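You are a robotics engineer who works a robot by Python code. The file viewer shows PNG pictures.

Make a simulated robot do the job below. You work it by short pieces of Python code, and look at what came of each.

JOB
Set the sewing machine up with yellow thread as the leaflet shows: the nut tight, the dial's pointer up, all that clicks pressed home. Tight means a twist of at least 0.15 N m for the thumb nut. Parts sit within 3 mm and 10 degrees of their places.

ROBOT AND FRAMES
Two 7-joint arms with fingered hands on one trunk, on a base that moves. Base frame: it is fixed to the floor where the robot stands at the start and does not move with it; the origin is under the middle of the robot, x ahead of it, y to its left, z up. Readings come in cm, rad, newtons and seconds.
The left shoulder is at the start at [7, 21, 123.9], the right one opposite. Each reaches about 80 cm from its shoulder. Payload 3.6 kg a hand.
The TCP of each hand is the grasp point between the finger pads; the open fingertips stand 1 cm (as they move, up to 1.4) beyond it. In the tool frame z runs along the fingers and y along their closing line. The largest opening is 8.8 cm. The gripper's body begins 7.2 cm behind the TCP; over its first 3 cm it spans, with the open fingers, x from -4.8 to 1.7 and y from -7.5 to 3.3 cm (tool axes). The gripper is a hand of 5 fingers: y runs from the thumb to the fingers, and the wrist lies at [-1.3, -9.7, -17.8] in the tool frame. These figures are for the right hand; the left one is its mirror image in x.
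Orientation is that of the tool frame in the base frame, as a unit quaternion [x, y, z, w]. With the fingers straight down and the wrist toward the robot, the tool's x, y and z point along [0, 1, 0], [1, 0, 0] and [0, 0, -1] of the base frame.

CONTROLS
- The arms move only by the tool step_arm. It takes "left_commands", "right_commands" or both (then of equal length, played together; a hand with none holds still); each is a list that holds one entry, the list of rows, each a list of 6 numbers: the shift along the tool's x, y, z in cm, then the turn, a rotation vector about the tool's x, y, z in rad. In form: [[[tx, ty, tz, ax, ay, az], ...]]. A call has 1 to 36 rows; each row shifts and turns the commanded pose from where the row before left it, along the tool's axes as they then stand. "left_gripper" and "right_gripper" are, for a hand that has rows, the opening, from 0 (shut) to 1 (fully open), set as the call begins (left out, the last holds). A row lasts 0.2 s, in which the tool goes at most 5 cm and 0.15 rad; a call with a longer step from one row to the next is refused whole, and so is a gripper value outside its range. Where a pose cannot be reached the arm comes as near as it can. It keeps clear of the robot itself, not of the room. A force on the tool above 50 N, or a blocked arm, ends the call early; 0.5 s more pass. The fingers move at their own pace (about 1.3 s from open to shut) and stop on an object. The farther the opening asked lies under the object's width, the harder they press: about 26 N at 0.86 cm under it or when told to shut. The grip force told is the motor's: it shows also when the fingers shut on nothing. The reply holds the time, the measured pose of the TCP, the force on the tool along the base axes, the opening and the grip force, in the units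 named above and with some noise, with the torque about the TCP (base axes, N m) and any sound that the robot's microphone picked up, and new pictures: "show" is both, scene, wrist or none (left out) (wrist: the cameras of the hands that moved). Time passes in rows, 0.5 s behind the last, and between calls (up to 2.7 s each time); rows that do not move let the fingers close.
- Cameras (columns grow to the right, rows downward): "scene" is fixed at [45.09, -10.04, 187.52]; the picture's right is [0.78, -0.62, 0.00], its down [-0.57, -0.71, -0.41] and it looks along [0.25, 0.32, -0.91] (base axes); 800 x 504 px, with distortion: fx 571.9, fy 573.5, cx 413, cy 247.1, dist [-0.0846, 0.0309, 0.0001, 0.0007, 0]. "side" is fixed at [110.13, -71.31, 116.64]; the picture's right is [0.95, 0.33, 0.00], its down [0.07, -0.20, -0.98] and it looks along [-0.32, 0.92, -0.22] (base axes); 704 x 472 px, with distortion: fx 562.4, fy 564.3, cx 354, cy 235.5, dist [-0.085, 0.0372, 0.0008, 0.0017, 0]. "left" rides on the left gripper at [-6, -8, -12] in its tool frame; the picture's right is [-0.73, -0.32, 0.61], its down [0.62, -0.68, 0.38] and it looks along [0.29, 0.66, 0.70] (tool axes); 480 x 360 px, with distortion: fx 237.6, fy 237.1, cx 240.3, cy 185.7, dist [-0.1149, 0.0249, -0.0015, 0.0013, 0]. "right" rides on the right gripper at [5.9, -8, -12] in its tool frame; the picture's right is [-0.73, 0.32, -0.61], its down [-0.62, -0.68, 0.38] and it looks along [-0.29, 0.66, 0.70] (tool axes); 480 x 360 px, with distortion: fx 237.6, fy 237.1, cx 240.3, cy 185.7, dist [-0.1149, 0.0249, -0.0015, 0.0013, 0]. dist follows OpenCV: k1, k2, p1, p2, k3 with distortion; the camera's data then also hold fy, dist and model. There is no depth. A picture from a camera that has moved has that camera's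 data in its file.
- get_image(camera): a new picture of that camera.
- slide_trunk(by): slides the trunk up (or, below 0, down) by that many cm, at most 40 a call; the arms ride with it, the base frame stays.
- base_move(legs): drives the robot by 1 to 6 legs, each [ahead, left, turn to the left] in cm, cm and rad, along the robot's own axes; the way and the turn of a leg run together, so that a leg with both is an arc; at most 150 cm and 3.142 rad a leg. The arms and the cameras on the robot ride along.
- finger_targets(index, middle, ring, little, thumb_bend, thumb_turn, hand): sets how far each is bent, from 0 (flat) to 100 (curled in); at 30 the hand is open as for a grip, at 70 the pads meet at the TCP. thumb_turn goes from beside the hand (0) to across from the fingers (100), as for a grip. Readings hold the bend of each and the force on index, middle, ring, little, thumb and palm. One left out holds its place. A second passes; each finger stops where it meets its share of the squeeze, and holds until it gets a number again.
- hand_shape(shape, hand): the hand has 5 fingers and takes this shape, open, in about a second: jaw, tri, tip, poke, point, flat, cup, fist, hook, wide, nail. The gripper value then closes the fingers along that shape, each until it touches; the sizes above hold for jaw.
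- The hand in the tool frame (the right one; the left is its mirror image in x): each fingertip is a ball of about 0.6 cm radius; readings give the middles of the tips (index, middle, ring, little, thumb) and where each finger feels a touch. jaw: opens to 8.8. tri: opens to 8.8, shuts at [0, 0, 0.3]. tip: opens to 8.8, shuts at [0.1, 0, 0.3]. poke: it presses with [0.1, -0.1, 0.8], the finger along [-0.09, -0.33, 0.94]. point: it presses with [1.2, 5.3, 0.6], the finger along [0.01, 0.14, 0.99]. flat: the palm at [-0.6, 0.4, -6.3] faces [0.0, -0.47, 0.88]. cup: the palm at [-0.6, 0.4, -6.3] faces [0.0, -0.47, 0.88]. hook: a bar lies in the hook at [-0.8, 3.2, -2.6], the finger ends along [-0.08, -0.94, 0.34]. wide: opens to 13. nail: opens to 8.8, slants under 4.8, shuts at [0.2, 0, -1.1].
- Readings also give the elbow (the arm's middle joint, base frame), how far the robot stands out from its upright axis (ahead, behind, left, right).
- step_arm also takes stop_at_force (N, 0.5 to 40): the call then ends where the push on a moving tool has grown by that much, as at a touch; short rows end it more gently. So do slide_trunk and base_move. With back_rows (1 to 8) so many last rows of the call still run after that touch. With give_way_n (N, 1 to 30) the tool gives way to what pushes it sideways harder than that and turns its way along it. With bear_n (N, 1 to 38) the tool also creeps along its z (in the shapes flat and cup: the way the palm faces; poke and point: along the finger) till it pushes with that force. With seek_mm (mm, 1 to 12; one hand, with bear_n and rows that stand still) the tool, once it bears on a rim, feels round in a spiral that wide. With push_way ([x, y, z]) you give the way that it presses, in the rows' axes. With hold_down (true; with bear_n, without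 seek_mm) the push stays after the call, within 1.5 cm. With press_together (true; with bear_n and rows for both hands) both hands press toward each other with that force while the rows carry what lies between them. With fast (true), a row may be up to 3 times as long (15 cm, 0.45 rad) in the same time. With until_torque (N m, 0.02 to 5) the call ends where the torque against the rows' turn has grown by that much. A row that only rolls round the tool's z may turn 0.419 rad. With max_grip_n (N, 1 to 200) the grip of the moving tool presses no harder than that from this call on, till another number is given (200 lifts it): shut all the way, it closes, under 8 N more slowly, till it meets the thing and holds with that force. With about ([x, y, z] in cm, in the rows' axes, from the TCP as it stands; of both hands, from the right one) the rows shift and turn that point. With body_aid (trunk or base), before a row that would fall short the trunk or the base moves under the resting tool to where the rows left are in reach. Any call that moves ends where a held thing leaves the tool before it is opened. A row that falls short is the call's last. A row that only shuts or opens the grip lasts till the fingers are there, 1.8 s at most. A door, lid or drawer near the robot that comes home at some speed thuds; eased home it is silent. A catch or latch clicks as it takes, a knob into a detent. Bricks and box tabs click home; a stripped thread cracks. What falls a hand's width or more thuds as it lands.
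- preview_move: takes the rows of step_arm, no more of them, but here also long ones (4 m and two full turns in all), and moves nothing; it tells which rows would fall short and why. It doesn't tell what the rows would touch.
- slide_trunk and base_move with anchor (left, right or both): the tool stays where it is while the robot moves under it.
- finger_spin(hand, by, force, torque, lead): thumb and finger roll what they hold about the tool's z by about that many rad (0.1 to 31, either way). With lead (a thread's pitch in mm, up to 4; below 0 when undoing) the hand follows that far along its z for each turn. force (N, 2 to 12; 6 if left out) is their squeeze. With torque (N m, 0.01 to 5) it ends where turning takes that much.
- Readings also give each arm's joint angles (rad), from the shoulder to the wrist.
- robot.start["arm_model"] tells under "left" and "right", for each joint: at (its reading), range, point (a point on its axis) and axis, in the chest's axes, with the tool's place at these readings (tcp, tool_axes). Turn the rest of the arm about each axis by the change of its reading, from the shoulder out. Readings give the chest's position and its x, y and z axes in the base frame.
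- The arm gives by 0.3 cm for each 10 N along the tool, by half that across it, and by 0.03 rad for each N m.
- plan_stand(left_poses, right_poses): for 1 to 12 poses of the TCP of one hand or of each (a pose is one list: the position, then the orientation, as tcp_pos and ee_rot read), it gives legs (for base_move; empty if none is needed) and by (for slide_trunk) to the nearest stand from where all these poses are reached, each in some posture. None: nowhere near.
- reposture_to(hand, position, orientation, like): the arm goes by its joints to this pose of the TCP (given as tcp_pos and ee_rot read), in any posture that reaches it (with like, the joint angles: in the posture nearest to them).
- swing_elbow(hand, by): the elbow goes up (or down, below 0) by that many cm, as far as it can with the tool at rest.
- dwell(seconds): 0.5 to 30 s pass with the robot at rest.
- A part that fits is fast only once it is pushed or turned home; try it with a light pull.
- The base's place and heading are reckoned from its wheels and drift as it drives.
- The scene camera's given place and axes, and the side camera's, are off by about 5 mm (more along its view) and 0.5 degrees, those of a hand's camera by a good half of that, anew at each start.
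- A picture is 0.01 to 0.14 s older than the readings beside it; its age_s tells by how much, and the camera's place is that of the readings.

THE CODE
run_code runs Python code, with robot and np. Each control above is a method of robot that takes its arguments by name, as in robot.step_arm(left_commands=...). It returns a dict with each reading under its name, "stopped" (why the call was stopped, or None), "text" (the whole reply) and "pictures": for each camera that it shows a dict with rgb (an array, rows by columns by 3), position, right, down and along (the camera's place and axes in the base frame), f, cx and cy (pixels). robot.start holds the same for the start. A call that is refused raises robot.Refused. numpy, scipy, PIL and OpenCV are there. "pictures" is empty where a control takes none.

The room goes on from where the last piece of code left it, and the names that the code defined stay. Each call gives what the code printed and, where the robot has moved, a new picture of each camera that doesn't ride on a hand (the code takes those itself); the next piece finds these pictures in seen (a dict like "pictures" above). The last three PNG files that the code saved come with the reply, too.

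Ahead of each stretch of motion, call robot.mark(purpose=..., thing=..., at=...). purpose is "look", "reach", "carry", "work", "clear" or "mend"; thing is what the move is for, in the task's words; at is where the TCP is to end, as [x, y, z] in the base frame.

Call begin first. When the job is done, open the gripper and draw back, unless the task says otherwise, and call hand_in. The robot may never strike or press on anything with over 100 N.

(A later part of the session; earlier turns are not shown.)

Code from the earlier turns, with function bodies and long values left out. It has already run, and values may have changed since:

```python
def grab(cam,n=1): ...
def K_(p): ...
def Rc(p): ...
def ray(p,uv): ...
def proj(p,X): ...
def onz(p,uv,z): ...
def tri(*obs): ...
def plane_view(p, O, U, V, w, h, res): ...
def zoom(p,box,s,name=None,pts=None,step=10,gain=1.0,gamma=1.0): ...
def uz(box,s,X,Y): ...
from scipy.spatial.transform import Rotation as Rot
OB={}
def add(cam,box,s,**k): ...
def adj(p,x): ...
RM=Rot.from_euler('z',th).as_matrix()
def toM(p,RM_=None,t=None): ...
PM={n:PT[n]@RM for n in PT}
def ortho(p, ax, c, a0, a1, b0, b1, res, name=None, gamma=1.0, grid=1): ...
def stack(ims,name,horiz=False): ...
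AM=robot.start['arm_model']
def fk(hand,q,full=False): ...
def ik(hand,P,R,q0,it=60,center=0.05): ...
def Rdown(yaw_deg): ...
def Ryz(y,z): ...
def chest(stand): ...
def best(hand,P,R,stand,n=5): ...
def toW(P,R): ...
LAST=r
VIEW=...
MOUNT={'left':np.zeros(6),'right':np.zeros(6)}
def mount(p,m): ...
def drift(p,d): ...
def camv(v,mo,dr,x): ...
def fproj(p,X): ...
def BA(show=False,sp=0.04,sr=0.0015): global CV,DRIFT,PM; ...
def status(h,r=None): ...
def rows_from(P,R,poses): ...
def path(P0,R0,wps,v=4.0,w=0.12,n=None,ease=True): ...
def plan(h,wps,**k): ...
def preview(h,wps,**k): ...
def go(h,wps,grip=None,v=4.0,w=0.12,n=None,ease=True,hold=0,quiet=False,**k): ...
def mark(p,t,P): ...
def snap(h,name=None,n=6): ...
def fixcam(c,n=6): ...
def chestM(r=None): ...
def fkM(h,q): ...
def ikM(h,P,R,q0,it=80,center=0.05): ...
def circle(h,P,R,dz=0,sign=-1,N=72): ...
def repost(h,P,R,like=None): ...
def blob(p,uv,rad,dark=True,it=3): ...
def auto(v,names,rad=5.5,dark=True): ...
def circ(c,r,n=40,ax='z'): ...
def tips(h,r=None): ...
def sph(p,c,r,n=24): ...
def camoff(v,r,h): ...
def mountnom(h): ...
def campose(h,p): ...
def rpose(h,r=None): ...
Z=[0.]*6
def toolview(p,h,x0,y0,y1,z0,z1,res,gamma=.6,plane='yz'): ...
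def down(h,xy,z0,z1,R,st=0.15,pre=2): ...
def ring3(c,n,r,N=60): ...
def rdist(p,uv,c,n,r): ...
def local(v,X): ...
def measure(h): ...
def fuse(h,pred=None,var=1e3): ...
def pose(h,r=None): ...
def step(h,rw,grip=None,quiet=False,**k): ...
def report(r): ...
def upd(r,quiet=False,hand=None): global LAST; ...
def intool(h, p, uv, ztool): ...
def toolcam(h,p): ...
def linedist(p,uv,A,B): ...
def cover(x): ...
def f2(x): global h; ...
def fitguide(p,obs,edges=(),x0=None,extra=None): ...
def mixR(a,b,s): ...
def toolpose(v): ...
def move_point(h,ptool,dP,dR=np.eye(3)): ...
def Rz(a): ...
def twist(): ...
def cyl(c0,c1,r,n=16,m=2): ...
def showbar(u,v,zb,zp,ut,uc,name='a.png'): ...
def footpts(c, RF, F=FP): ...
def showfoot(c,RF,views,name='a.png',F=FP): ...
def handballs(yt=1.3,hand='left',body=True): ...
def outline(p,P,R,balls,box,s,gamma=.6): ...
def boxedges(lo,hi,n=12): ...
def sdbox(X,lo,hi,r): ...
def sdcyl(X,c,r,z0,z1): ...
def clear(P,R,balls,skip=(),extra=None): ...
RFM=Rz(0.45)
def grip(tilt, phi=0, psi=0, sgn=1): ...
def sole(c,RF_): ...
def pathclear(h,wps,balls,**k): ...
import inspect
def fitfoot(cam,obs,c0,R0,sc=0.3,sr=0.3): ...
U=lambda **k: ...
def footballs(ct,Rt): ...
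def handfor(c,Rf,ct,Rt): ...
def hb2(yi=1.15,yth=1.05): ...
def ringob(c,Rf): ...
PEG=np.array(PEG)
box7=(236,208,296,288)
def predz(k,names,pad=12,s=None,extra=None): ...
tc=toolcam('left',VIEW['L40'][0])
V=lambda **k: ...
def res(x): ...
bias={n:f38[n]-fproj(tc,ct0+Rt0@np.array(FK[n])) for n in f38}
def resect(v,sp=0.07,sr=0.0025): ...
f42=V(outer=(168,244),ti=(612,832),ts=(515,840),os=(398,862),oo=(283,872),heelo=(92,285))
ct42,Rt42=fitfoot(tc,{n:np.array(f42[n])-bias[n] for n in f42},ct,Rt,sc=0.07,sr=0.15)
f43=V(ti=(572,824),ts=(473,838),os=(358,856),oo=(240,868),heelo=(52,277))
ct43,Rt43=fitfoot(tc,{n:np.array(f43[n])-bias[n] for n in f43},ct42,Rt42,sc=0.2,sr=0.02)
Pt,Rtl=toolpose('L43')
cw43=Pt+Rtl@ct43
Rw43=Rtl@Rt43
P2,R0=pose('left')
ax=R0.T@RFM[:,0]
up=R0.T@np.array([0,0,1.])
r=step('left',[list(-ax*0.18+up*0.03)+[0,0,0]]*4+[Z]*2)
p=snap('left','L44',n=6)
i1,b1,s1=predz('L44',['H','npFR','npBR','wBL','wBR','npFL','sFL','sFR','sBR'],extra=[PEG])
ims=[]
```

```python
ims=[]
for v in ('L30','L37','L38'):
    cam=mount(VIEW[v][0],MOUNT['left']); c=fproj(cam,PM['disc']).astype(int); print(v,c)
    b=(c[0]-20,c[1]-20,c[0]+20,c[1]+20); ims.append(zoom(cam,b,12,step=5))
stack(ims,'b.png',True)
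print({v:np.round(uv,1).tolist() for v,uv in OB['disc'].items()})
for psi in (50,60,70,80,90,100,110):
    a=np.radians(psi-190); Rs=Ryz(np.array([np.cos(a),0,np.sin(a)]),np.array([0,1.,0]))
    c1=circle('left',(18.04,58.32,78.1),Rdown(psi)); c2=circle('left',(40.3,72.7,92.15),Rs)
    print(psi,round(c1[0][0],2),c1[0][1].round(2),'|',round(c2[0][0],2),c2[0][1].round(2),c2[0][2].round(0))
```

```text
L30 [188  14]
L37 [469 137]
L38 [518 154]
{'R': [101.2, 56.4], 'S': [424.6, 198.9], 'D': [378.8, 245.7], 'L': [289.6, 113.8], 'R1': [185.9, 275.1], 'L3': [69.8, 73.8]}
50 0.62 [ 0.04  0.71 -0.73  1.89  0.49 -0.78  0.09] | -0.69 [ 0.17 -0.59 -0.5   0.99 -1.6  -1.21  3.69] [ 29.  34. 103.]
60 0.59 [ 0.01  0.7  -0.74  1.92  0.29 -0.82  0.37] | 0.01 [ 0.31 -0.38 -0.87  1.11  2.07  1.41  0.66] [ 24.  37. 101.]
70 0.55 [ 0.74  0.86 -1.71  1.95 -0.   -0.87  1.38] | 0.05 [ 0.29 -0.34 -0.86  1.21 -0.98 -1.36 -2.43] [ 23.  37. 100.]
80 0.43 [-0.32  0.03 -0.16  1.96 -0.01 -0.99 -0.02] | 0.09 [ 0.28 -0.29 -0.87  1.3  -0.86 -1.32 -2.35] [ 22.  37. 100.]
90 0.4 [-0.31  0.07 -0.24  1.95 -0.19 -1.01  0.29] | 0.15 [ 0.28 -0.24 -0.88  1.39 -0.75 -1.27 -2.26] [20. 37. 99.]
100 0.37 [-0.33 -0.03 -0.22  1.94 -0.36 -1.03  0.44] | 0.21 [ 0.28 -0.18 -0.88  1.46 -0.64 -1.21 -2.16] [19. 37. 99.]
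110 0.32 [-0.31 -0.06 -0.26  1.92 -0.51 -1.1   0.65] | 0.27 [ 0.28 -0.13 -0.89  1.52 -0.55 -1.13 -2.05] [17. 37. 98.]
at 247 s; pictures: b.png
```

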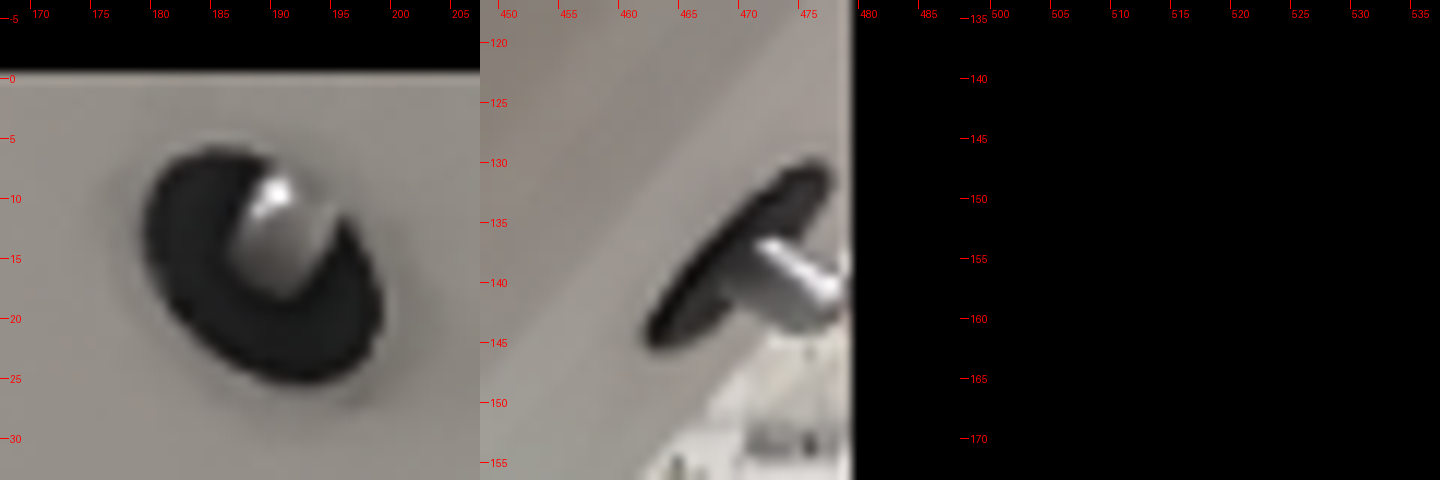

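```python
def best(h,P,R,dz=0):
    o=[]
    for sg in (-1,1):
        c=circle(h,P,R,dz,sign=sg)
        if c: o.append(c[0])
    return o
def Rshaft(psi):
    a=np.radians(psi-190); return Ryz(np.array([np.cos(a),0,np.sin(a)]),np.array([0,1.,0]))
print(np.round(AM['right']['range'],2)); print(chestM()[0])
for psi in (80,100,120,140):
    c1=circle('right',(18.04,58.32,78.1),Rdown(psi)); c2=circle('right',(40.3,72.7,92.15),Rshaft(psi))
    print(psi,round(c1[0][0],2),c1[0][1].round(2),c1[0][2].round(0),'|',round(c2[0][0],2),c2[0][1].round(2),c2[0][2].round(0))
for h,yaws in (('right',(100,125,150)),('left',(30,55,80))):
  for yaw in yaws:
    for nm,P_ in (('pin pick',(32.35,63.35,83.5)),('pin in',(31,82,111)),('spool over',(31,82,117)),('winder',(39.8,82,105))):
        c=circle(h,P_,Rdown(yaw)); c8=circle(h,P_,Rdown(yaw),10); print(h,yaw,nm,round(c[0][0],2),c[0][1].round(2),c[0][2].round(0),'| +10:',round(c8[0][0],2))
```

```text
[[-1.15  2.97]
 [-0.4   2.57]
 [-2.57  2.57]
 [ 0.03  2.51]
 [-2.86  2.86]
 [-1.41  1.41]
 [-3.    3.  ]]
[ 31.75  20.37 126.96]
80 0.09 [ 0.13 -0.29 -0.95  1.26 -0.67 -1.33  1.23] [42. 32. 99.] | 0.5 [-0.02  0.11 -0.43  1.92 -0.13 -0.91 -2.46] [55. 29. 96.]
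100 0.23 [ 0.16 -0.16 -1.    1.39 -0.46 -1.19  0.92] [46. 33. 98.] | 0.37 [-0.01  0.02 -0.47  1.88 -0.43 -1.04 -2.61] [52. 29. 96.]
120 0.39 [ 0.97  0.   -1.97  1.46  0.25 -1.03  1.51] [ 50.  52. 109.] | 0.26 [ 0.03 -0.01 -0.56  1.8  -0.71 -1.15 -2.69] [51. 30. 96.]
140 0.53 [ 0.67  0.13 -1.54  1.46  0.28 -0.87  0.7 ] [ 54.  46. 103.] | -0.19 [-0.16 -0.59 -0.11  1.68  1.8   0.65  0.05] [ 36.  26. 102.]
right 100 pin pick 0.29 [ 1.35  0.27 -2.21  1.83  0.38 -1.13  1.97] [ 59.  56. 119.] | +10: 0.47
right 100 pin in 0.5 [ 1.93  0.21 -2.05  1.4   1.38 -0.91  1.17] [ 57.  56. 136.] | +10: 0.52
right 100 spool over 0.48 [ 2.07  0.19 -2.07  1.37  1.57 -0.93  1.06] [ 56.  55. 140.] | +10: 0.5
right 100 winder 0.53 [ 1.8   0.46 -2.04  1.55  1.17 -0.85  1.15] [ 64.  55. 132.] | +10: 0.59
right 125 pin pick 0.56 [ 1.16  0.48 -1.95  1.83  0.34 -0.86  1.31] [ 65.  53. 114.] | +10: 0.73
right 125 pin in 0.63 [ 1.83  0.31 -1.92  1.36  1.56 -0.78  0.52] [ 60.  56. 134.] | +10: 0.69
right 125 spool over 0.58 [ 1.96  0.3  -1.93  1.33  1.73 -0.84  0.44] [ 59.  55. 137.] | +10: 0.65
right 125 winder 0.66 [ 1.66  0.56 -1.83  1.47  1.42 -0.75  0.41] [ 67.  55. 128.] | +10: 0.76
right 150 pin pick 0.77 [ 1.07  0.56 -1.79  1.74  0.73 -0.6   0.49] [ 67.  51. 113.] | +10: 0.84
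right 150 pin in 0.63 [ 1.8   0.3  -1.91  1.19  2.06 -0.78 -0.31] [ 59.  57. 133.] | +10: 0.7
right 150 spool over 0.57 [ 1.95  0.27 -2.    1.15  2.26 -0.83 -0.37] [ 58.  56. 137.] | +10: 0.67
right 150 winder 0.66 [ 1.68  0.51 -1.91  1.28  2.03 -0.73 -0.47] [ 66.  55. 129.] | +10: 0.74
left 30 pin pick 0.78 [ 1.07  0.53 -1.79  1.73  0.72 -0.61  0.51] [ -2.  51. 113.] | +10: 0.82
left 30 pin in 0.63 [ 1.8   0.35 -1.91  1.22  2.07 -0.78 -0.34] [  3.  56. 133.] | +10: 0.7
left 30 spool over 0.56 [ 1.96  0.31 -2.    1.18  2.26 -0.83 -0.39] [  4.  55. 137.] | +10: 0.67
left 30 winder 0.53 [ 1.51  0.13 -1.61  1.02  1.66 -0.86 -0.2 ] [ 10.  58. 125.] | +10: 0.47
left 55 pin pick 0.55 [ 1.16  0.45 -1.95  1.81  0.34 -0.86  1.32] [ -0.  53. 114.] | +10: 0.72
left 55 pin in 0.64 [ 1.84  0.36 -1.92  1.39  1.57 -0.78  0.5 ] [  3.  56. 134.] | +10: 0.69
left 55 spool over 0.58 [ 1.96  0.35 -1.94  1.36  1.73 -0.83  0.42] [  3.  55. 137.] | +10: 0.66
left 55 winder 0.53 [ 1.59  0.13 -1.75  1.19  1.31 -0.85  0.59] [ 10.  58. 127.] | +10: 0.49
left 80 pin pick 0.29 [ 1.4   0.2  -2.28  1.81  0.42 -1.1   2.05] [  7.  57. 120.] | +10: 0.45
left 80 pin in 0.51 [ 1.93  0.26 -2.05  1.44  1.37 -0.9   1.15] [  5.  56. 136.] | +10: 0.53
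left 80 spool over 0.49 [ 2.07  0.25 -2.07  1.41  1.56 -0.92  1.05] [  6.  54. 140.] | +10: 0.5
left 80 winder 0.42 [ 1.72  0.02 -1.96  1.2   1.23 -0.96  1.22] [ 13.  58. 130.] | +10: 0.42
at 247 s; pictures: none, as the robot has not moved
```

```python
ims=[]
for v in ('L30','L31'):
    cam=mount(VIEW[v][0],MOUNT['left'])
    ims.append(ortho(cam,'z',78.42,14.5,21.5,54.8,61.8,90,None,0.9,1))
stack(ims,'a.png',True)
P,R=pose('left'); psi=108; RD=Rdown(psi); DC=np.array([18.03,58.33,78.4])
w=[(P+[-1.3,0,0.15],R),(P+[-4.0,-1.5,0.8],R),((8.0,71.5,88.0),mixR(R,RD,0.35)),((14,62,87.0),mixR(R,RD,0.85)),(DC+[0,0,4.6],RD)]
pathclear('left',w,handballs(1.65))
preview('left',w)
w2=w+[(DC+[0,0,-0.3],RD),(DC+[2,0,8],RD),((30,60,91),mixR(RD,Rshaft(psi),0.5)),((40.3,67,92.15),Rshaft(psi)),((40.3,73,92.15),Rshaft(psi))]
rows=plan('left',w2,v=8,w=0.2); print(len(rows)); print(robot.preview_move(left_commands=[rows])['text'])
```

```text
min clearance 0.75 needle at [11.85 80.96 85.01] step 0 of 63
13 rows: every row is in reach
left fingertips at the last pose, as now bent (base frame): [[52.5, 32.9, 82.9], [51.2, 32.0, 88.1], [49.8, 32.4, 88.7], [48.9, 32.7, 89.1], [51.5, 30.9, 83.0]]
26
left hand would fall short: row 11, 12, 13, 14, 15, 16, 17, 18, 19, 20, 21, 22, 23, 24, 25, 26 (row 11: the arm would meet the robot's body; short by 1.5 cm and 0.175 rad; another posture of the arm reaches the last pose; with body_aid the robot looks for a place from which the rows are in reach)
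left fingertips at the last pose, as now bent (base frame): [[78.6, 28.4, 91.3], [75.6, 24.0, 92.7], [76.2, 22.7, 93.0], [76.6, 21.8, 93.3], [78.3, 28.4, 93.5]]
at 247 s; pictures: scene, side, a.png
```

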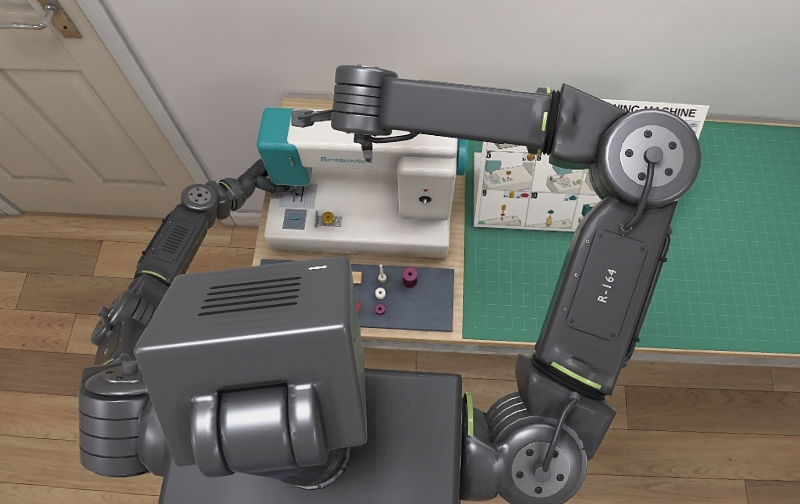

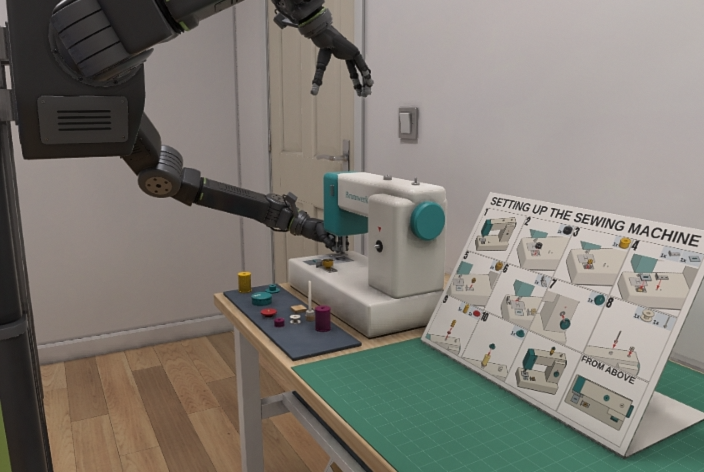

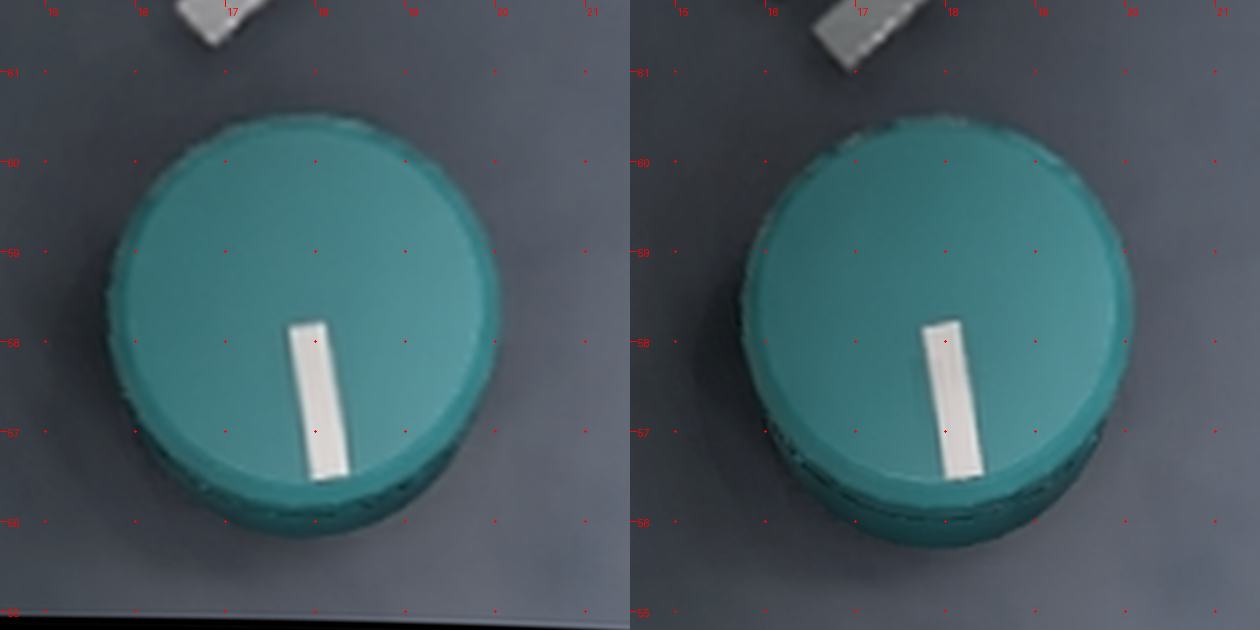

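```python
def Rshaft(psi):
    a=np.radians(psi-188.6); return Ryz(np.array([np.cos(a),0,np.sin(a)]),np.array([0,1.,0]))
def pv(h,wps,v=8,w=0.2):
    rows=plan(h,wps,v=v,w=w); t=robot.preview_move(**{h+'_commands':[rows]})['text'].split('\n')[0]; return len(rows),t[:260]
for psi in (85,95,105):
  for dz in (0,-5,-10):
    RD=Rdown(psi); z=np.array([0,0,dz])
    w=[(P+[-4.0,-1.5,0.8],R),(np.array((8.0,71.5,88.0))+z/2,mixR(R,RD,0.35)),(DC+[0,0,4.6]+z,RD),(DC+[0,0,-0.3]+z,RD)]
    w2=w+[(DC+[2,0,8]+z,RD),(np.array((30,60,91))+z,mixR(RD,Rshaft(psi),0.5)),(np.array((40.3,68,92.15))+z,Rshaft(psi)),(np.array((40.3,73,92.15))+z,Rshaft(psi))]
    print(psi,dz,pv('left',w),'\n     ',pv('left',w2))
```

```text
85 0 (9, 'every row is in reach') 
      (26, "left hand would fall short: row 21, 22, 23, 24, 25, 26 (row 21: the arm would meet the robot's body; short by 0.6 cm and 0.07 rad; another posture of the arm reaches the last pose; with body_aid the robot looks for a place from which the rows are in reach)")
85 -5 (9, 'every row is in reach') 
      (26, "left hand would fall short: row 21, 22, 23, 24, 25, 26 (row 21: the arm would meet the robot's body; short by 1.4 cm and 0.157 rad; another posture of the arm reaches the last pose; with body_aid the robot looks for a place from which the rows are in reach)")
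85 -10 (9, 'every row is in reach') 
      (26, "left hand would fall short: row 20, 21, 22, 23, 24, 25, 26 (row 20: the arm would meet the robot's body; short by 0.5 cm and 0.052 rad; another posture of the arm reaches the last pose; with body_aid the robot looks for a place from which the rows are in reach")
95 0 (9, 'every row is in reach') 
      (26, "left hand would fall short: row 21, 22, 23, 24, 25, 26 (row 21: the arm would meet the robot's body; short by 0.8 cm and 0.087 rad; another posture of the arm reaches the last pose; with body_aid the robot looks for a place from which the rows are in reach)")
95 -5 (9, 'every row is in reach') 
      (26, "left hand would fall short: row 21, 22, 23, 24, 25, 26 (row 21: the arm would meet the robot's body; short by 1.3 cm and 0.122 rad; another posture of the arm reaches the last pose; with body_aid the robot looks for a place from which the rows are in reach)")
95 -10 (9, 'every row is in reach') 
      (26, "left hand would fall short: row 21, 22, 23, 24, 25, 26 (row 21: the arm would meet the robot's body; short by 2.0 cm and 0.209 rad; another posture of the arm reaches the last pose; with body_aid the robot looks for a place from which the rows are in reach)")
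105 0 (9, 'every row is in reach') 
      (26, "left hand would fall short: row 11, 12, 13, 14, 15, 16, 17, 18, 19, 20, 21, 22, 23, 24, 25, 26 (row 11: the arm would meet the robot's body; short by 0.4 cm and 0.035 rad; another posture of the arm reaches the last pose; with body_aid the robot looks for a pl")
105 -5 (9, 'every row is in reach') 
      (26, "left hand would fall short: row 21, 22, 23, 24, 25, 26 (row 21: the arm would meet the robot's body; short by 1.3 cm and 0.14 rad; another posture of the arm reaches the last pose; with body_aid the robot looks for a place from which the rows are in reach)")
105 -10 (9, 'every row is in reach') 
      (26, "left hand would fall short: row 21, 22, 23, 24, 25, 26 (row 21: the arm would meet the robot's body; short by 1.7 cm and 0.192 rad; another posture of the arm reaches the last pose; with body_aid the robot looks for a place from which the rows are in reach)")
at 247 s; pictures: scene, side
```

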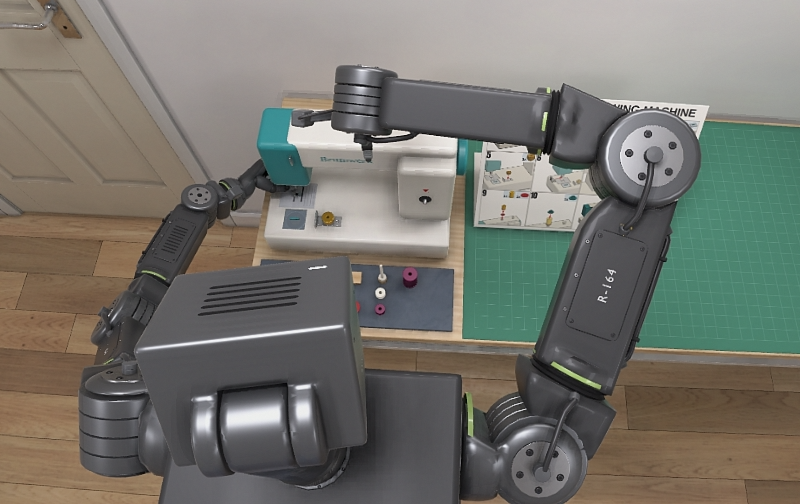

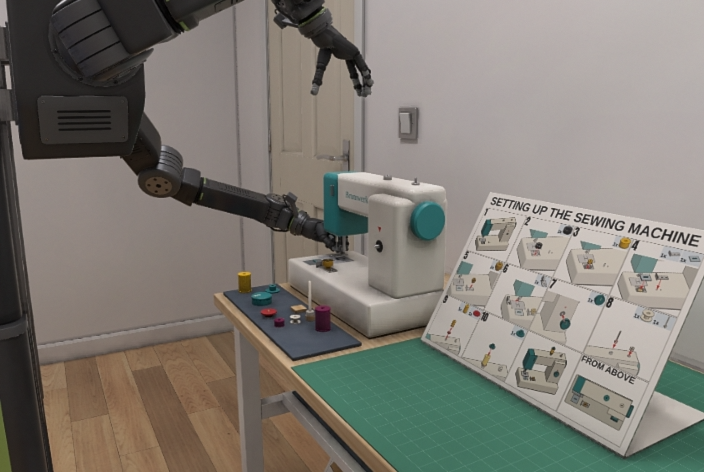

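```python
def listc(h,P,R,dz=0,sg=-1,mn=0.02,k=1):
    c=[a for a in circle(h,P,R,dz,sign=sg) if a[0]>mn]
    c.sort(key=lambda a:a[1][1])
    return c
for h,psis in (('left',(85,95,105)),('right',(100,110,120))):
  for psi in psis:
    for dz in (-8,0,10):
        out=[]
        for nm,P_,R_ in (('pick',(18.0,58.3,78.1),Rdown(psi)),('shaft',(40.3,71,92.15),Rshaft(psi))):
            c=listc(h,P_,R_,dz)
            c=[a for a in c if a[1][1]>0.03 or a[1][0]>0.9]
            if c:
                a=max(c,key=lambda a:a[0]); out.append('%s %.2f %s %s'%(nm,a[0],a[1].round(2).tolist(),a[2].round(0).tolist()))
            else: out.append(nm+' none')
        print(h,psi,dz,' | '.join(out))
```

```text
left 85 -8 pick 0.23 [1.41, 0.72, -2.33, 2.21, 0.16, -1.19, 2.0] [-8.0, 51.0, 113.0] | shaft 0.04 [1.74, -0.34, -2.32, 1.61, 0.9, -1.37, -1.0] [23.0, 55.0, 122.0]
left 85 0 pick 0.42 [-0.32, 0.05, -0.2, 1.96, -0.1, -0.99, 0.14] [10.0, 20.0, 97.0] | shaft 0.04 [1.49, -0.37, -2.42, 1.41, 0.75, -1.36, -1.0] [24.0, 55.0, 122.0]
left 85 10 pick 0.70 [-0.15, 0.3, -0.52, 1.55, -0.2, -0.71, 0.65] [3.0, 25.0, 107.0] | shaft 0.10 [1.04, -0.31, -2.31, 1.01, 0.39, -1.3, -1.17] [22.0, 51.0, 121.0]
left 95 -8 pick 0.12 [1.48, 0.59, -2.42, 2.2, 0.26, -1.29, 2.25] [-5.0, 53.0, 114.0] | shaft 0.09 [1.79, -0.31, -2.34, 1.68, 0.83, -1.28, -0.81] [22.0, 55.0, 123.0]
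left 95 0 pick 0.37 [-0.3, 0.08, -0.28, 1.95, -0.27, -1.04, 0.45] [9.0, 21.0, 97.0] | shaft 0.10 [1.49, -0.29, -2.38, 1.49, 0.63, -1.31, -0.85] [22.0, 56.0, 122.0]
left 95 10 pick 0.62 [-0.18, 0.22, -0.47, 1.55, -0.36, -0.78, 0.81] [6.0, 24.0, 107.0] | shaft 0.17 [1.06, -0.23, -2.27, 1.11, 0.29, -1.25, -1.02] [20.0, 52.0, 121.0]
left 105 -8 pick 0.06 [1.54, 0.46, -2.48, 2.19, 0.4, -1.36, 2.49] [-1.0, 55.0, 116.0] | shaft 0.16 [1.77, -0.24, -2.32, 1.74, 0.7, -1.24, -0.65] [20.0, 56.0, 123.0]
left 105 0 pick 0.31 [-0.29, 0.06, -0.32, 1.93, -0.42, -1.11, 0.66] [10.0, 21.0, 97.0] | shaft 0.14 [1.48, -0.22, -2.35, 1.55, 0.5, -1.27, -0.7] [20.0, 56.0, 122.0]
left 105 10 pick 0.54 [-0.19, 0.14, -0.43, 1.53, -0.5, -0.85, 0.97] [8.0, 24.0, 107.0] | shaft 0.22 [1.06, -0.16, -2.22, 1.19, 0.17, -1.19, -0.87] [18.0, 52.0, 121.0]
right 100 -8 pick 0.16 [1.4, -0.21, -2.2, 1.64, 0.66, -1.25, 2.1] [44.0, 56.0, 112.0] | shaft 0.09 [1.8, 0.22, -2.46, 2.12, 0.41, -1.32, -0.74] [58.0, 57.0, 124.0]
right 100 0 pick 0.20 [1.13, -0.2, -2.21, 1.39, 0.46, -1.18, 2.01] [45.0, 53.0, 113.0] | shaft 0.35 [-0.04, 0.05, -0.51, 1.93, -0.47, -1.07, -2.58] [53.0, 28.0, 96.0]
right 100 10 pick none | shaft 0.56 [0.02, 0.15, -0.65, 1.59, -0.59, -0.85, -2.21] [56.0, 30.0, 106.0]
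right 110 -8 pick 0.25 [1.4, -0.16, -2.2, 1.68, 0.58, -1.15, 1.97] [46.0, 56.0, 112.0] | shaft 0.04 [1.83, 0.11, -2.49, 2.09, 0.54, -1.37, -0.83] [55.0, 57.0, 124.0]
right 110 0 pick 0.29 [1.08, -0.11, -2.13, 1.43, 0.35, -1.11, 1.81] [47.0, 53.0, 111.0] | shaft 0.26 [-0.01, 0.06, -0.58, 1.89, -0.59, -1.15, -2.59] [53.0, 29.0, 96.0]
right 110 10 pick 0.11 [0.91, -0.3, -2.41, 0.95, 0.34, -0.81, 1.98] [42.0, 48.0, 118.0] | shaft 0.50 [0.02, 0.1, -0.65, 1.55, -0.72, -0.92, -2.29] [54.0, 30.0, 106.0]
right 120 -8 pick 0.33 [1.34, -0.06, -2.13, 1.7, 0.5, -1.08, 1.75] [49.0, 56.0, 110.0] | shaft none
right 120 0 pick 0.39 [0.97, 0.0, -1.97, 1.46, 0.25, -1.03, 1.51] [50.0, 52.0, 109.0] | shaft 0.18 [0.04, 0.08, -0.66, 1.84, -0.7, -1.24, -2.61] [54.0, 31.0, 96.0]
right 120 10 pick 0.16 [0.92, -0.24, -2.37, 0.98, 0.25, -0.71, 1.86] [44.0, 49.0, 117.0] | shaft 0.43 [0.03, 0.05, -0.65, 1.49, -0.85, -0.98, -2.35] [53.0, 30.0, 106.0]
at 247 s; pictures: none, as the robot has not moved
```

```python
for psi in (110,120,130,140):
  for dz in (-6,-12):
    RD=Rdown(psi); z=np.array([0,0,dz])
    w=[(P+[-4.0,-1.5,0.8],R),(np.array((8.0,71.5,88.0))+z/2,mixR(R,RD,0.35)),(DC+[0,0,4.6]+z,RD),(DC+[0,0,-0.3]+z,RD)]
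    w2=w+[(DC+[2,0,8]+z,RD),(np.array((28,62,92))+z,mixR(RD,Rshaft(psi),0.5)),(np.array((40.3,69,92.15))+z,Rshaft(psi)),(np.array((40.3,73,92.15))+z,Rshaft(psi))]
    print(psi,dz,pv('left',w2,6,0.16))
```

```text
110 -6 (32, "left hand would fall short: row 26, 27, 28, 29, 30, 31, 32 (row 26: the arm would meet the robot's body; short by 1.0 cm and 0.087 rad; another posture of the arm reaches the last pose; with body_aid the robot looks for a place from which the rows are in reach")
110 -12 (32, "left hand would fall short: row 26, 27, 28, 29, 30, 31, 32 (row 26: the arm would meet the robot's body; short by 1.4 cm and 0.122 rad; another posture of the arm reaches the last pose; with body_aid the robot looks for a place from which the rows are in reach")
120 -6 (32, "left hand would fall short: row 15, 16, 17, 18, 19, 20, 21, 22, 23, 24, 25, 26, 27, 28, 29, 30, 31, 32 (row 15: the arm would meet the robot's body; short by 0.8 cm and 0.105 rad; another posture of the arm reaches the last pose; with body_aid the robot looks ")
120 -12 (32, "left hand would fall short: row 26, 27, 28, 29, 30, 31, 32 (row 26: the arm would meet the robot's body; short by 0.9 cm and 0.087 rad; another posture of the arm reaches the last pose; with body_aid the robot looks for a place from which the rows are in reach")
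130 -6 (32, "left hand would fall short: row 13, 14, 15, 16, 17, 18, 19, 20, 21, 22, 23, 24, 25, 26, 27, 28, 29, 30, 31, 32 (row 13: the arm would meet the robot's body; short by 1.3 cm and 0.14 rad; another posture of the arm reaches the last pose; with body_aid the robot")
130 -12 (32, "left hand would fall short: row 26, 27, 28, 29, 30, 31, 32 (row 26: the arm would meet the robot's body; short by 0.5 cm and 0.052 rad; another posture of the arm reaches the last pose; with body_aid the robot looks for a place from which the rows are in reach")
140 -6 (33, "left hand would fall short: row 12, 13, 14, 15, 16, 17, 18, 19, 20, 21, 22, 23, 24, 25, 26, 27, 28, 29, 30, 31, 32, 33 (row 12: the arm would meet the robot's body; short by 1.4 cm and 0.0 rad; another posture of the arm reaches the last pose; with body_aid th")
140 -12 (33, "left hand would fall short: row 14, 15, 16, 17, 18, 19, 20, 21, 22, 23, 24, 25, 26, 27, 28, 29, 30, 31, 32, 33 (row 14: the arm would meet the robot's body; short by 0.5 cm and 0.052 rad; another posture of the arm reaches the last pose; with body_aid the robo")
at 247 s; pictures: scene, side
```

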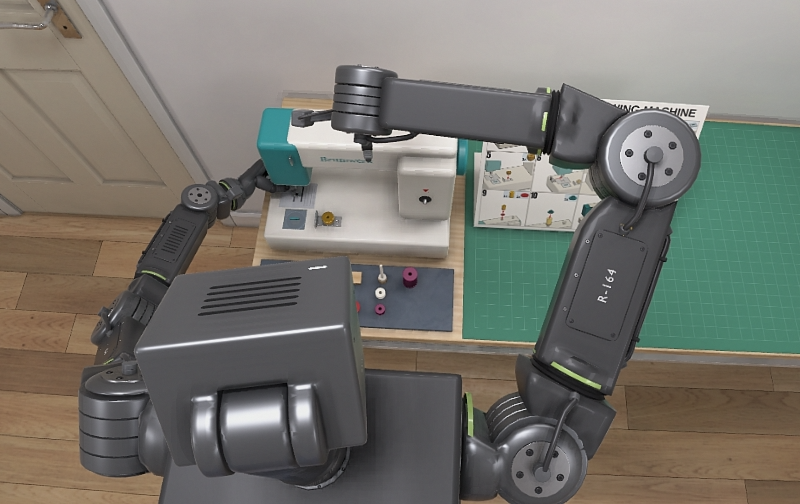

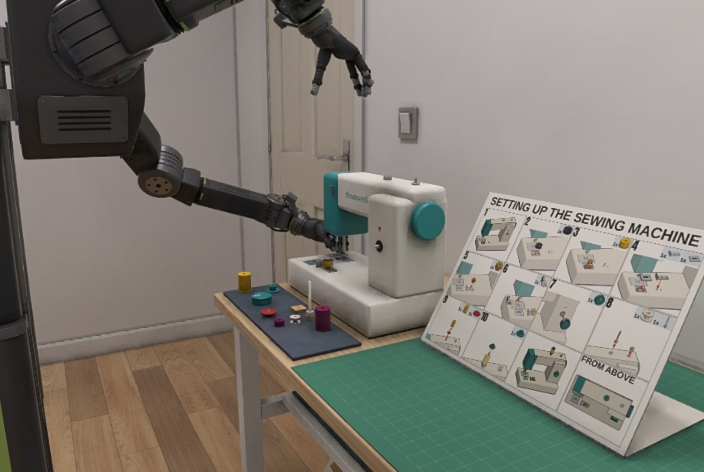

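```python
for du in (10,14,18):
 for psi in (80,95):
  for dz in (0,-8):
    RD=Rdown(psi); z=np.array([-du,0,dz])
    w=[(P+[-4.0,-1.5,0.8],R),(np.array((8.0,71.5,88.0))+z/2,mixR(R,RD,0.35)),(DC+[0,0,4.6]+z,RD),(DC+[0,0,-0.3]+z,RD)]
    w2=w+[(DC+[2,0,8]+z,RD),(np.array((28,62,92))+z,mixR(RD,Rshaft(psi),0.5)),(np.array((40.3,68,92.15))+z,Rshaft(psi)),(np.array((40.3,73.3,92.15))+z,Rshaft(psi))]
    print(du,psi,dz,pv('left',w2,6,0.16)[1][:150])
```

```text
10 80 0 left hand would fall short: row 28, 29, 30, 31, 32 (row 28: the arm would meet the robot's body; short by 1.3 cm and 0.14 rad; another posture of the 
10 80 -8 left hand would fall short: row 27, 28, 29, 30, 31, 32 (row 27: the arm would meet the robot's body; short by 1.2 cm and 0.105 rad; another posture of
10 95 0 left hand would fall short: row 28, 29, 30, 31, 32 (row 28: the arm would meet the robot's body; short by 1.3 cm and 0.14 rad; another posture of the 
10 95 -8 left hand would fall short: row 27, 28, 29, 30, 31, 32 (row 27: the arm would meet the robot's body; short by 0.6 cm and 0.052 rad; another posture of
14 80 0 left hand would fall short: row 28, 29, 30, 31, 32 (row 28: the arm would meet the robot's body; short by 0.5 cm and 0.052 rad; another posture of the
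14 80 -8 every row is in reach
14 95 0 left hand would fall short: row 28, 29, 30, 31, 32 (row 28: the arm would meet the robot's body; short by 0.4 cm and 0.052 rad; another posture of the
14 95 -8 left hand would fall short: row 28, 29, 30, 31, 32 (row 28: the arm would meet the robot's body; short by 0.9 cm and 0.105 rad; another posture of the
18 80 0 left hand would fall short: row 29, 30, 31, 32 (row 29: the arm would meet the robot's body; short by 0.9 cm and 0.105 rad; another posture of the arm
18 80 -8 every row is in reach
18 95 0 left hand would fall short: row 29, 30, 31, 32 (row 29: the arm would meet the robot's body; short by 0.8 cm and 0.105 rad; another posture of the arm
18 95 -8 left hand would fall short: row 29, 30, 31, 32 (row 29: the arm would meet the robot's body; short by 1.2 cm and 0.14 rad; another posture of the arm 
at 247 s; pictures: scene, side
```

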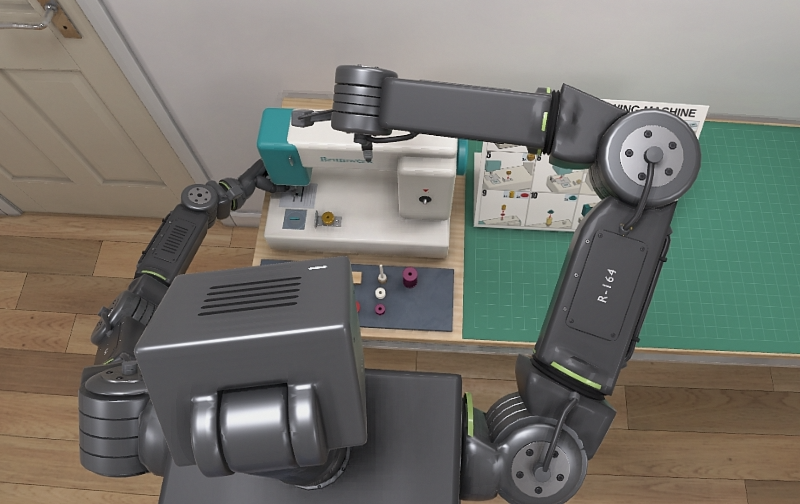

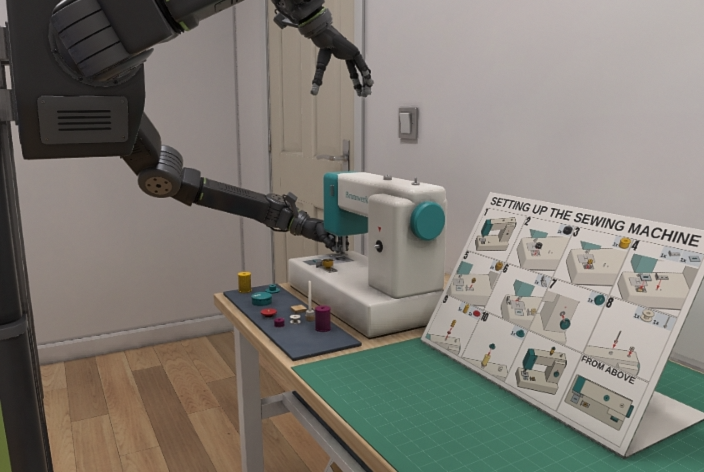

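```python
Sm=np.diag([-1.,1,1]); cu=chestM()[0][0]
mir=lambda P_,R_:(np.array([2*cu-P_[0],P_[1],P_[2]]),Sm@R_@Sm)
for psi in (105,115,125,135):
  for dz in (0,-5,-10):
    RD=Rdown(psi); z=np.array([0,0,dz])
    wr=[(DC+[6,3,20]+z,RD),(DC+[0,0,-0.3]+z,RD),(DC+[2,0,8]+z,RD),(np.array((28,62,92))+z,mixR(RD,Rshaft(psi),0.5)),(np.array((40.3,68.5,92.15))+z,Rshaft(psi)),(np.array((40.3,73.3,92.15))+z,Rshaft(psi))]
    w=[mir(*a) for a in wr]
    n0=len(plan('left',w[:2],v=8,w=0.2))
    print(psi,dz,n0,pv('left',w,8,0.2))
```

```text
105 0 11 (28, 'left hand would fall short: row 25, 26 (row 25: joint 3, 6 at its end (1 is at the shoulder); short by 0.9 cm and 0.105 rad; another posture of the arm reaches the last pose; with body_aid the robot looks for a place from which the rows are in reach)')
105 -5 11 (28, 'left hand would fall short: row 25, 26 (row 25: joint 3, 6 at its end (1 is at the shoulder); short by 1.2 cm and 0.14 rad; another posture of the arm reaches the last pose; with body_aid the robot looks for a place from which the rows are in reach)')
105 -10 11 (27, 'every row is in reach')
115 0 11 (28, 'left hand would fall short: row 25, 26 (row 25: joint 3, 6 at its end (1 is at the shoulder); short by 0.9 cm and 0.087 rad; another posture of the arm reaches the last pose; with body_aid the robot looks for a place from which the rows are in reach)')
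115 -5 11 (28, 'left hand would fall short: row 25, 26 (row 25: joint 3, 6 at its end (1 is at the shoulder); short by 1.6 cm and 0.209 rad; another posture of the arm reaches the last pose; with body_aid the robot looks for a place from which the rows are in reach)')
115 -10 11 (28, 'left hand would fall short: row 25, 26 (row 25: joint 3, 6 at its end (1 is at the shoulder); short by 0.8 cm and 0.105 rad; another posture of the arm reaches the last pose; with body_aid the robot looks for a place from which the rows are in reach)')
125 0 11 (28, 'left hand would fall short: row 25, 26, 27 (row 25: joint 3, 6 at its end (1 is at the shoulder); short by 1.0 cm and 0.105 rad; another posture of the arm reaches the last pose; with body_aid the robot looks for a place from which the rows are in reach)')
125 -5 11 (28, 'left hand would fall short: row 25, 26, 27 (row 25: joint 3, 6 at its end (1 is at the shoulder); short by 1.8 cm and 0.209 rad; another posture of the arm reaches the last pose; with body_aid the robot looks for a place from which the rows are in reach)')
125 -10 11 (28, 'left hand would fall short: row 25, 26, 27 (row 25: joint 3, 6 at its end (1 is at the shoulder); short by 1.8 cm and 0.209 rad; another posture of the arm reaches the last pose; with body_aid the robot looks for a place from which the rows are in reach)')
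135 0 12 (29, 'left hand would fall short: row 26, 27, 28, 29 (row 26: joint 3, 6 at its end (1 is at the shoulder); short by 1.8 cm and 0.209 rad; another posture of the arm reaches the last pose; with body_aid the robot looks for a place from which the rows are in reach)')
135 -5 12 (29, 'left hand would fall short: row 25, 26, 27, 28, 29 (row 25: joint 3, 6 at its end (1 is at the shoulder); short by 1.0 cm and 0.087 rad; another posture of the arm reaches the last pose; with body_aid the robot looks for a place from which the rows are in reac')
135 -10 12 (29, 'left hand would fall short: row 25, 26, 27, 28, 29 (row 25: joint 3, 6 at its end (1 is at the shoulder); short by 1.0 cm and 0.105 rad; another posture of the arm reaches the last pose; with body_aid the robot looks for a place from which the rows are in reac')
at 247 s; pictures: scene, side
```

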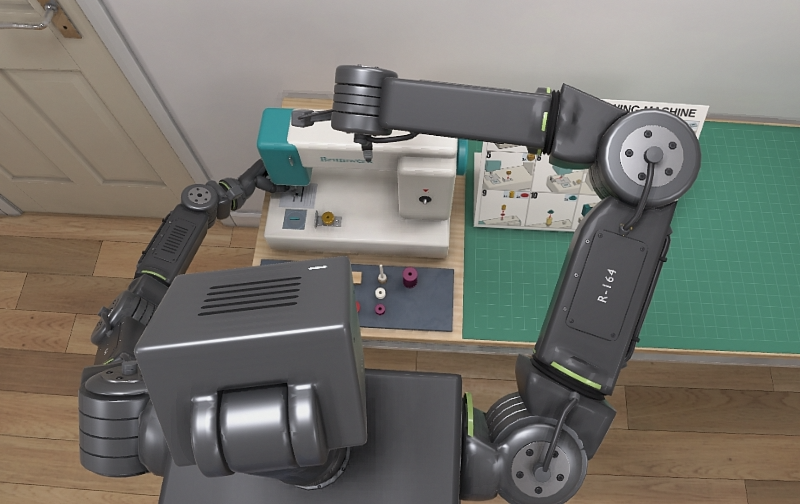

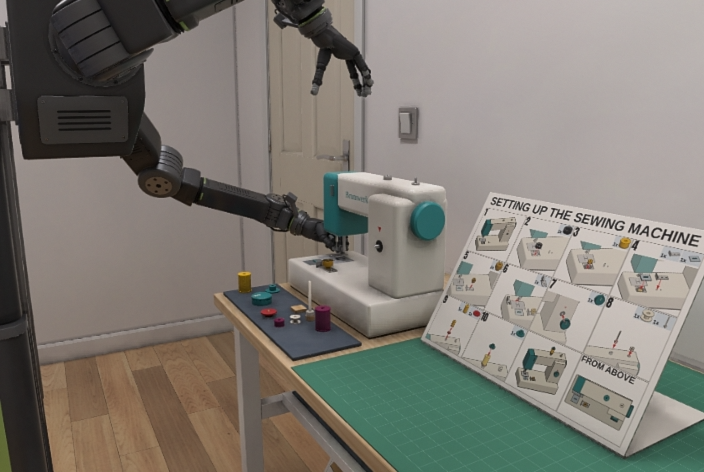

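```python
for psi in (85,100):
  for dz in (-10,):
   for via,fr in (((30,62,97),0.0),((34,64,94),0.0),((34,64,94),0.2),((36,64,99),0.2),((38,65,91),0.1)):
    RD=Rdown(psi); z=np.array([0,0,dz])
    w=[(P+[-4.0,-1.5,0.8],R),(np.array((8.0,71.5,88.0))+z/2,mixR(R,RD,0.35)),(DC+[0,0,4.6]+z,RD),(DC+[0,0,-0.3]+z,RD)]
    w2=w+[(DC+[2,0,8]+z,RD),(np.array(via)+z,mixR(RD,Rshaft(psi),fr)),(np.array((40.3,69.7,92.15))+z,Rshaft(psi)),(np.array((40.3,73.3,92.15))+z,Rshaft(psi))]
    print(psi,dz,via,fr,pv('left',w2,6,0.17)[1][:130])
```

```text
85 -10 (30, 62, 97) 0.0 left hand would fall short: row 26, 27, 28, 29, 30, 31, 32, 33 (row 26: the arm would meet the robot's body; short by 0.3 cm and 0
85 -10 (34, 64, 94) 0.0 left hand would fall short: row 26, 27, 28, 29, 30, 31, 32, 33 (row 26: the arm would meet the robot's body; short by 0.2 cm and 0
85 -10 (34, 64, 94) 0.2 left hand would fall short: row 23, 24, 25, 26, 27, 28, 29, 30 (row 23: the arm would meet the robot's body; short by 0.2 cm and 0
85 -10 (36, 64, 99) 0.2 left hand would fall short: row 24, 25, 26, 27, 28, 29, 30 (row 24: the arm would meet the robot's body; short by 0.8 cm and 0.192
85 -10 (38, 65, 91) 0.1 left hand would fall short: row 25, 26, 27, 28, 29, 30, 31, 32 (row 25: the arm would meet the robot's body; short by 0.1 cm and 0
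100 -10 (30, 62, 97) 0.0 left hand would fall short: row 13, 14, 15, 26, 27, 28, 29, 30, 31, 32 (row 13: the arm would meet the robot's body; short by 0.8 
100 -10 (34, 64, 94) 0.0 left hand would fall short: row 26, 27, 28, 29, 30, 31, 32, 33 (row 26: the arm would meet the robot's body; short by 0.2 cm and 0
100 -10 (34, 64, 94) 0.2 left hand would fall short: row 24, 25, 26, 27, 28, 29, 30 (row 24: the arm would meet the robot's body; short by 0.6 cm and 0.209
100 -10 (36, 64, 99) 0.2 left hand would fall short: row 14, 15, 16, 24, 25, 26, 27, 28, 29, 30 (row 14: the arm would meet the robot's body; short by 3.7 
100 -10 (38, 65, 91) 0.1 left hand would fall short: row 25, 26, 27, 28, 29, 30, 31, 32 (row 25: the arm would meet the robot's body; short by 0.1 cm and 0
at 247 s; pictures: scene, side
```

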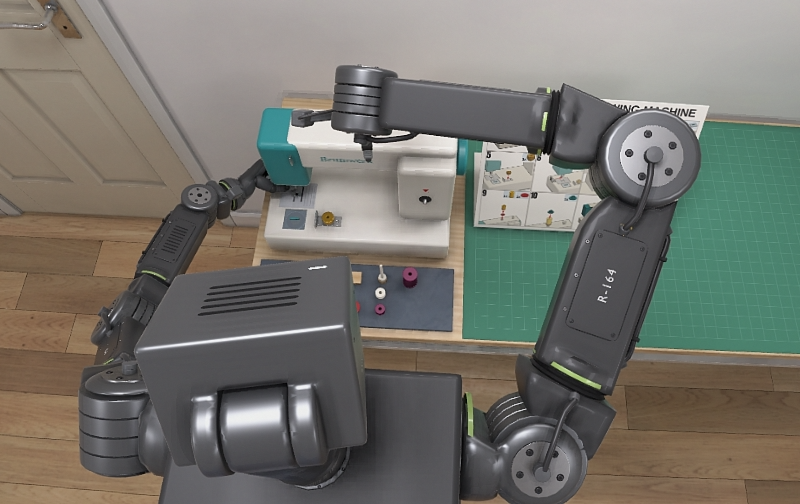

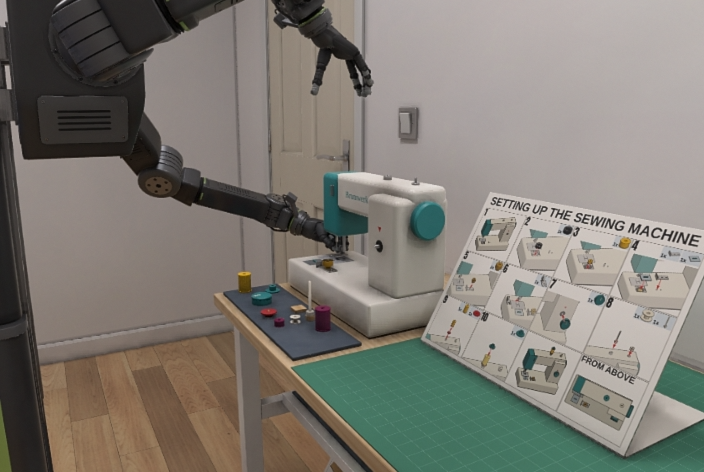

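```python
for psi in (92,100,108):
  for dz in (0,-4,-8,-12):
    RD=Rdown(psi); z=np.array([0,0,dz])
    wr=[(DC+[6,3,20]+z,RD),(DC+[0,0,-0.3]+z,RD),(DC+[2,1,8]+z,RD),(np.array((29,65,92))+z,mixR(RD,Rshaft(psi),0.5)),(np.array((40.3,70,92.15))+z,Rshaft(psi)),(np.array((40.3,73.3,92.15))+z,Rshaft(psi))]
    w=[mir(*a) for a in wr]
    print(psi,dz,pv('left',w,7,0.17)[1][:140])
    a=[c for c in circle('right',(18,58.3,78.1),RD,-dz) if c[1][0]>0.7]; b=circle('right',(40.3,71,92.15),Rshaft(psi),-dz); b1=[c for c in b if c[1][0]>0.9]
    print('     pick %.2f'%a[0][0],a[0][1].round(2),'shaft fw %.2f'%b1[0][0],b1[0][1].round(2),'any %.2f'%b[0][0])
```

```text
92 0 every row is in reach
     pick 0.15 [ 1.13 -0.25 -2.23  1.35  0.54 -1.25  2.12] shaft fw 0.13 [ 1.5   0.31 -2.42  1.95  0.13 -1.28 -0.7 ] any 0.41
92 -4 every row is in reach
     pick 0.19 [ 0.91 -0.2  -2.09  1.18  0.34 -1.22  1.97] shaft fw 0.18 [ 0.92  0.55 -1.8   1.83 -0.15 -1.23 -1.24] any 0.50
92 -8 every row is in reach
     pick 0.18 [ 0.74 -0.22 -2.    0.96  0.19 -1.12  1.88] shaft fw 0.24 [ 0.92  0.49 -1.9   1.69 -0.2  -1.17 -1.12] any 0.59
92 -12 left hand would fall short: row 10 (row 10: the arm would meet the robot's body; short by 3.5 cm and 0.0 rad; another posture of the arm rea
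     pick 0.02 [ 0.72 -0.38 -2.3   0.64  0.38 -0.91  2.02] shaft fw 0.30 [ 0.91  0.41 -1.99  1.54 -0.24 -1.11 -1.  ] any 0.63
100 0 every row is in reach
     pick 0.20 [ 1.13 -0.2  -2.21  1.39  0.46 -1.18  2.01] shaft fw 0.08 [ 1.53  0.23 -2.45  1.93  0.24 -1.34 -0.78] any 0.35
100 -4 every row is in reach
     pick 0.25 [ 0.9  -0.15 -2.06  1.23  0.27 -1.15  1.85] shaft fw 0.10 [ 1.39  0.24 -2.43  1.81  0.15 -1.32 -0.8 ] any 0.44
100 -8 every row is in reach
     pick 0.24 [ 0.73 -0.17 -1.95  1.02  0.12 -1.05  1.76] shaft fw 0.15 [ 0.96  0.44 -1.95  1.67 -0.13 -1.27 -1.2 ] any 0.53
100 -12 left hand would fall short: row 10 (row 10: the arm would meet the robot's body; short by 1.0 cm and 0.0 rad; another posture of the arm rea
     pick 0.10 [ 0.71 -0.3  -2.16  0.73  0.21 -0.87  1.88] shaft fw 0.21 [ 0.94  0.36 -2.04  1.51 -0.15 -1.2  -1.09] any 0.58
108 0 every row is in reach
     pick 0.28 [ 1.07 -0.11 -2.12  1.42  0.36 -1.13  1.83] shaft fw 0.03 [ 1.59  0.1  -2.54  1.9   0.38 -1.36 -0.78] any 0.32
108 -4 every row is in reach
     pick 0.33 [ 0.84 -0.08 -1.95  1.26  0.17 -1.08  1.66] shaft fw 0.04 [ 1.45  0.11 -2.52  1.78  0.3  -1.35 -0.81] any 0.41
108 -8 every row is in reach
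     pick 0.29 [ 0.72 -0.12 -1.91  1.06  0.08 -0.96  1.63] shaft fw 0.08 [ 1.28  0.17 -2.43  1.64  0.18 -1.34 -0.9 ] any 0.47
108 -12 every row is in reach
     pick 0.16 [ 0.71 -0.24 -2.11  0.79  0.14 -0.8   1.77] shaft fw 0.13 [ 0.91  0.32 -2.02  1.47 -0.12 -1.28 -1.23] any 0.52
at 247 s; pictures: scene, side
```

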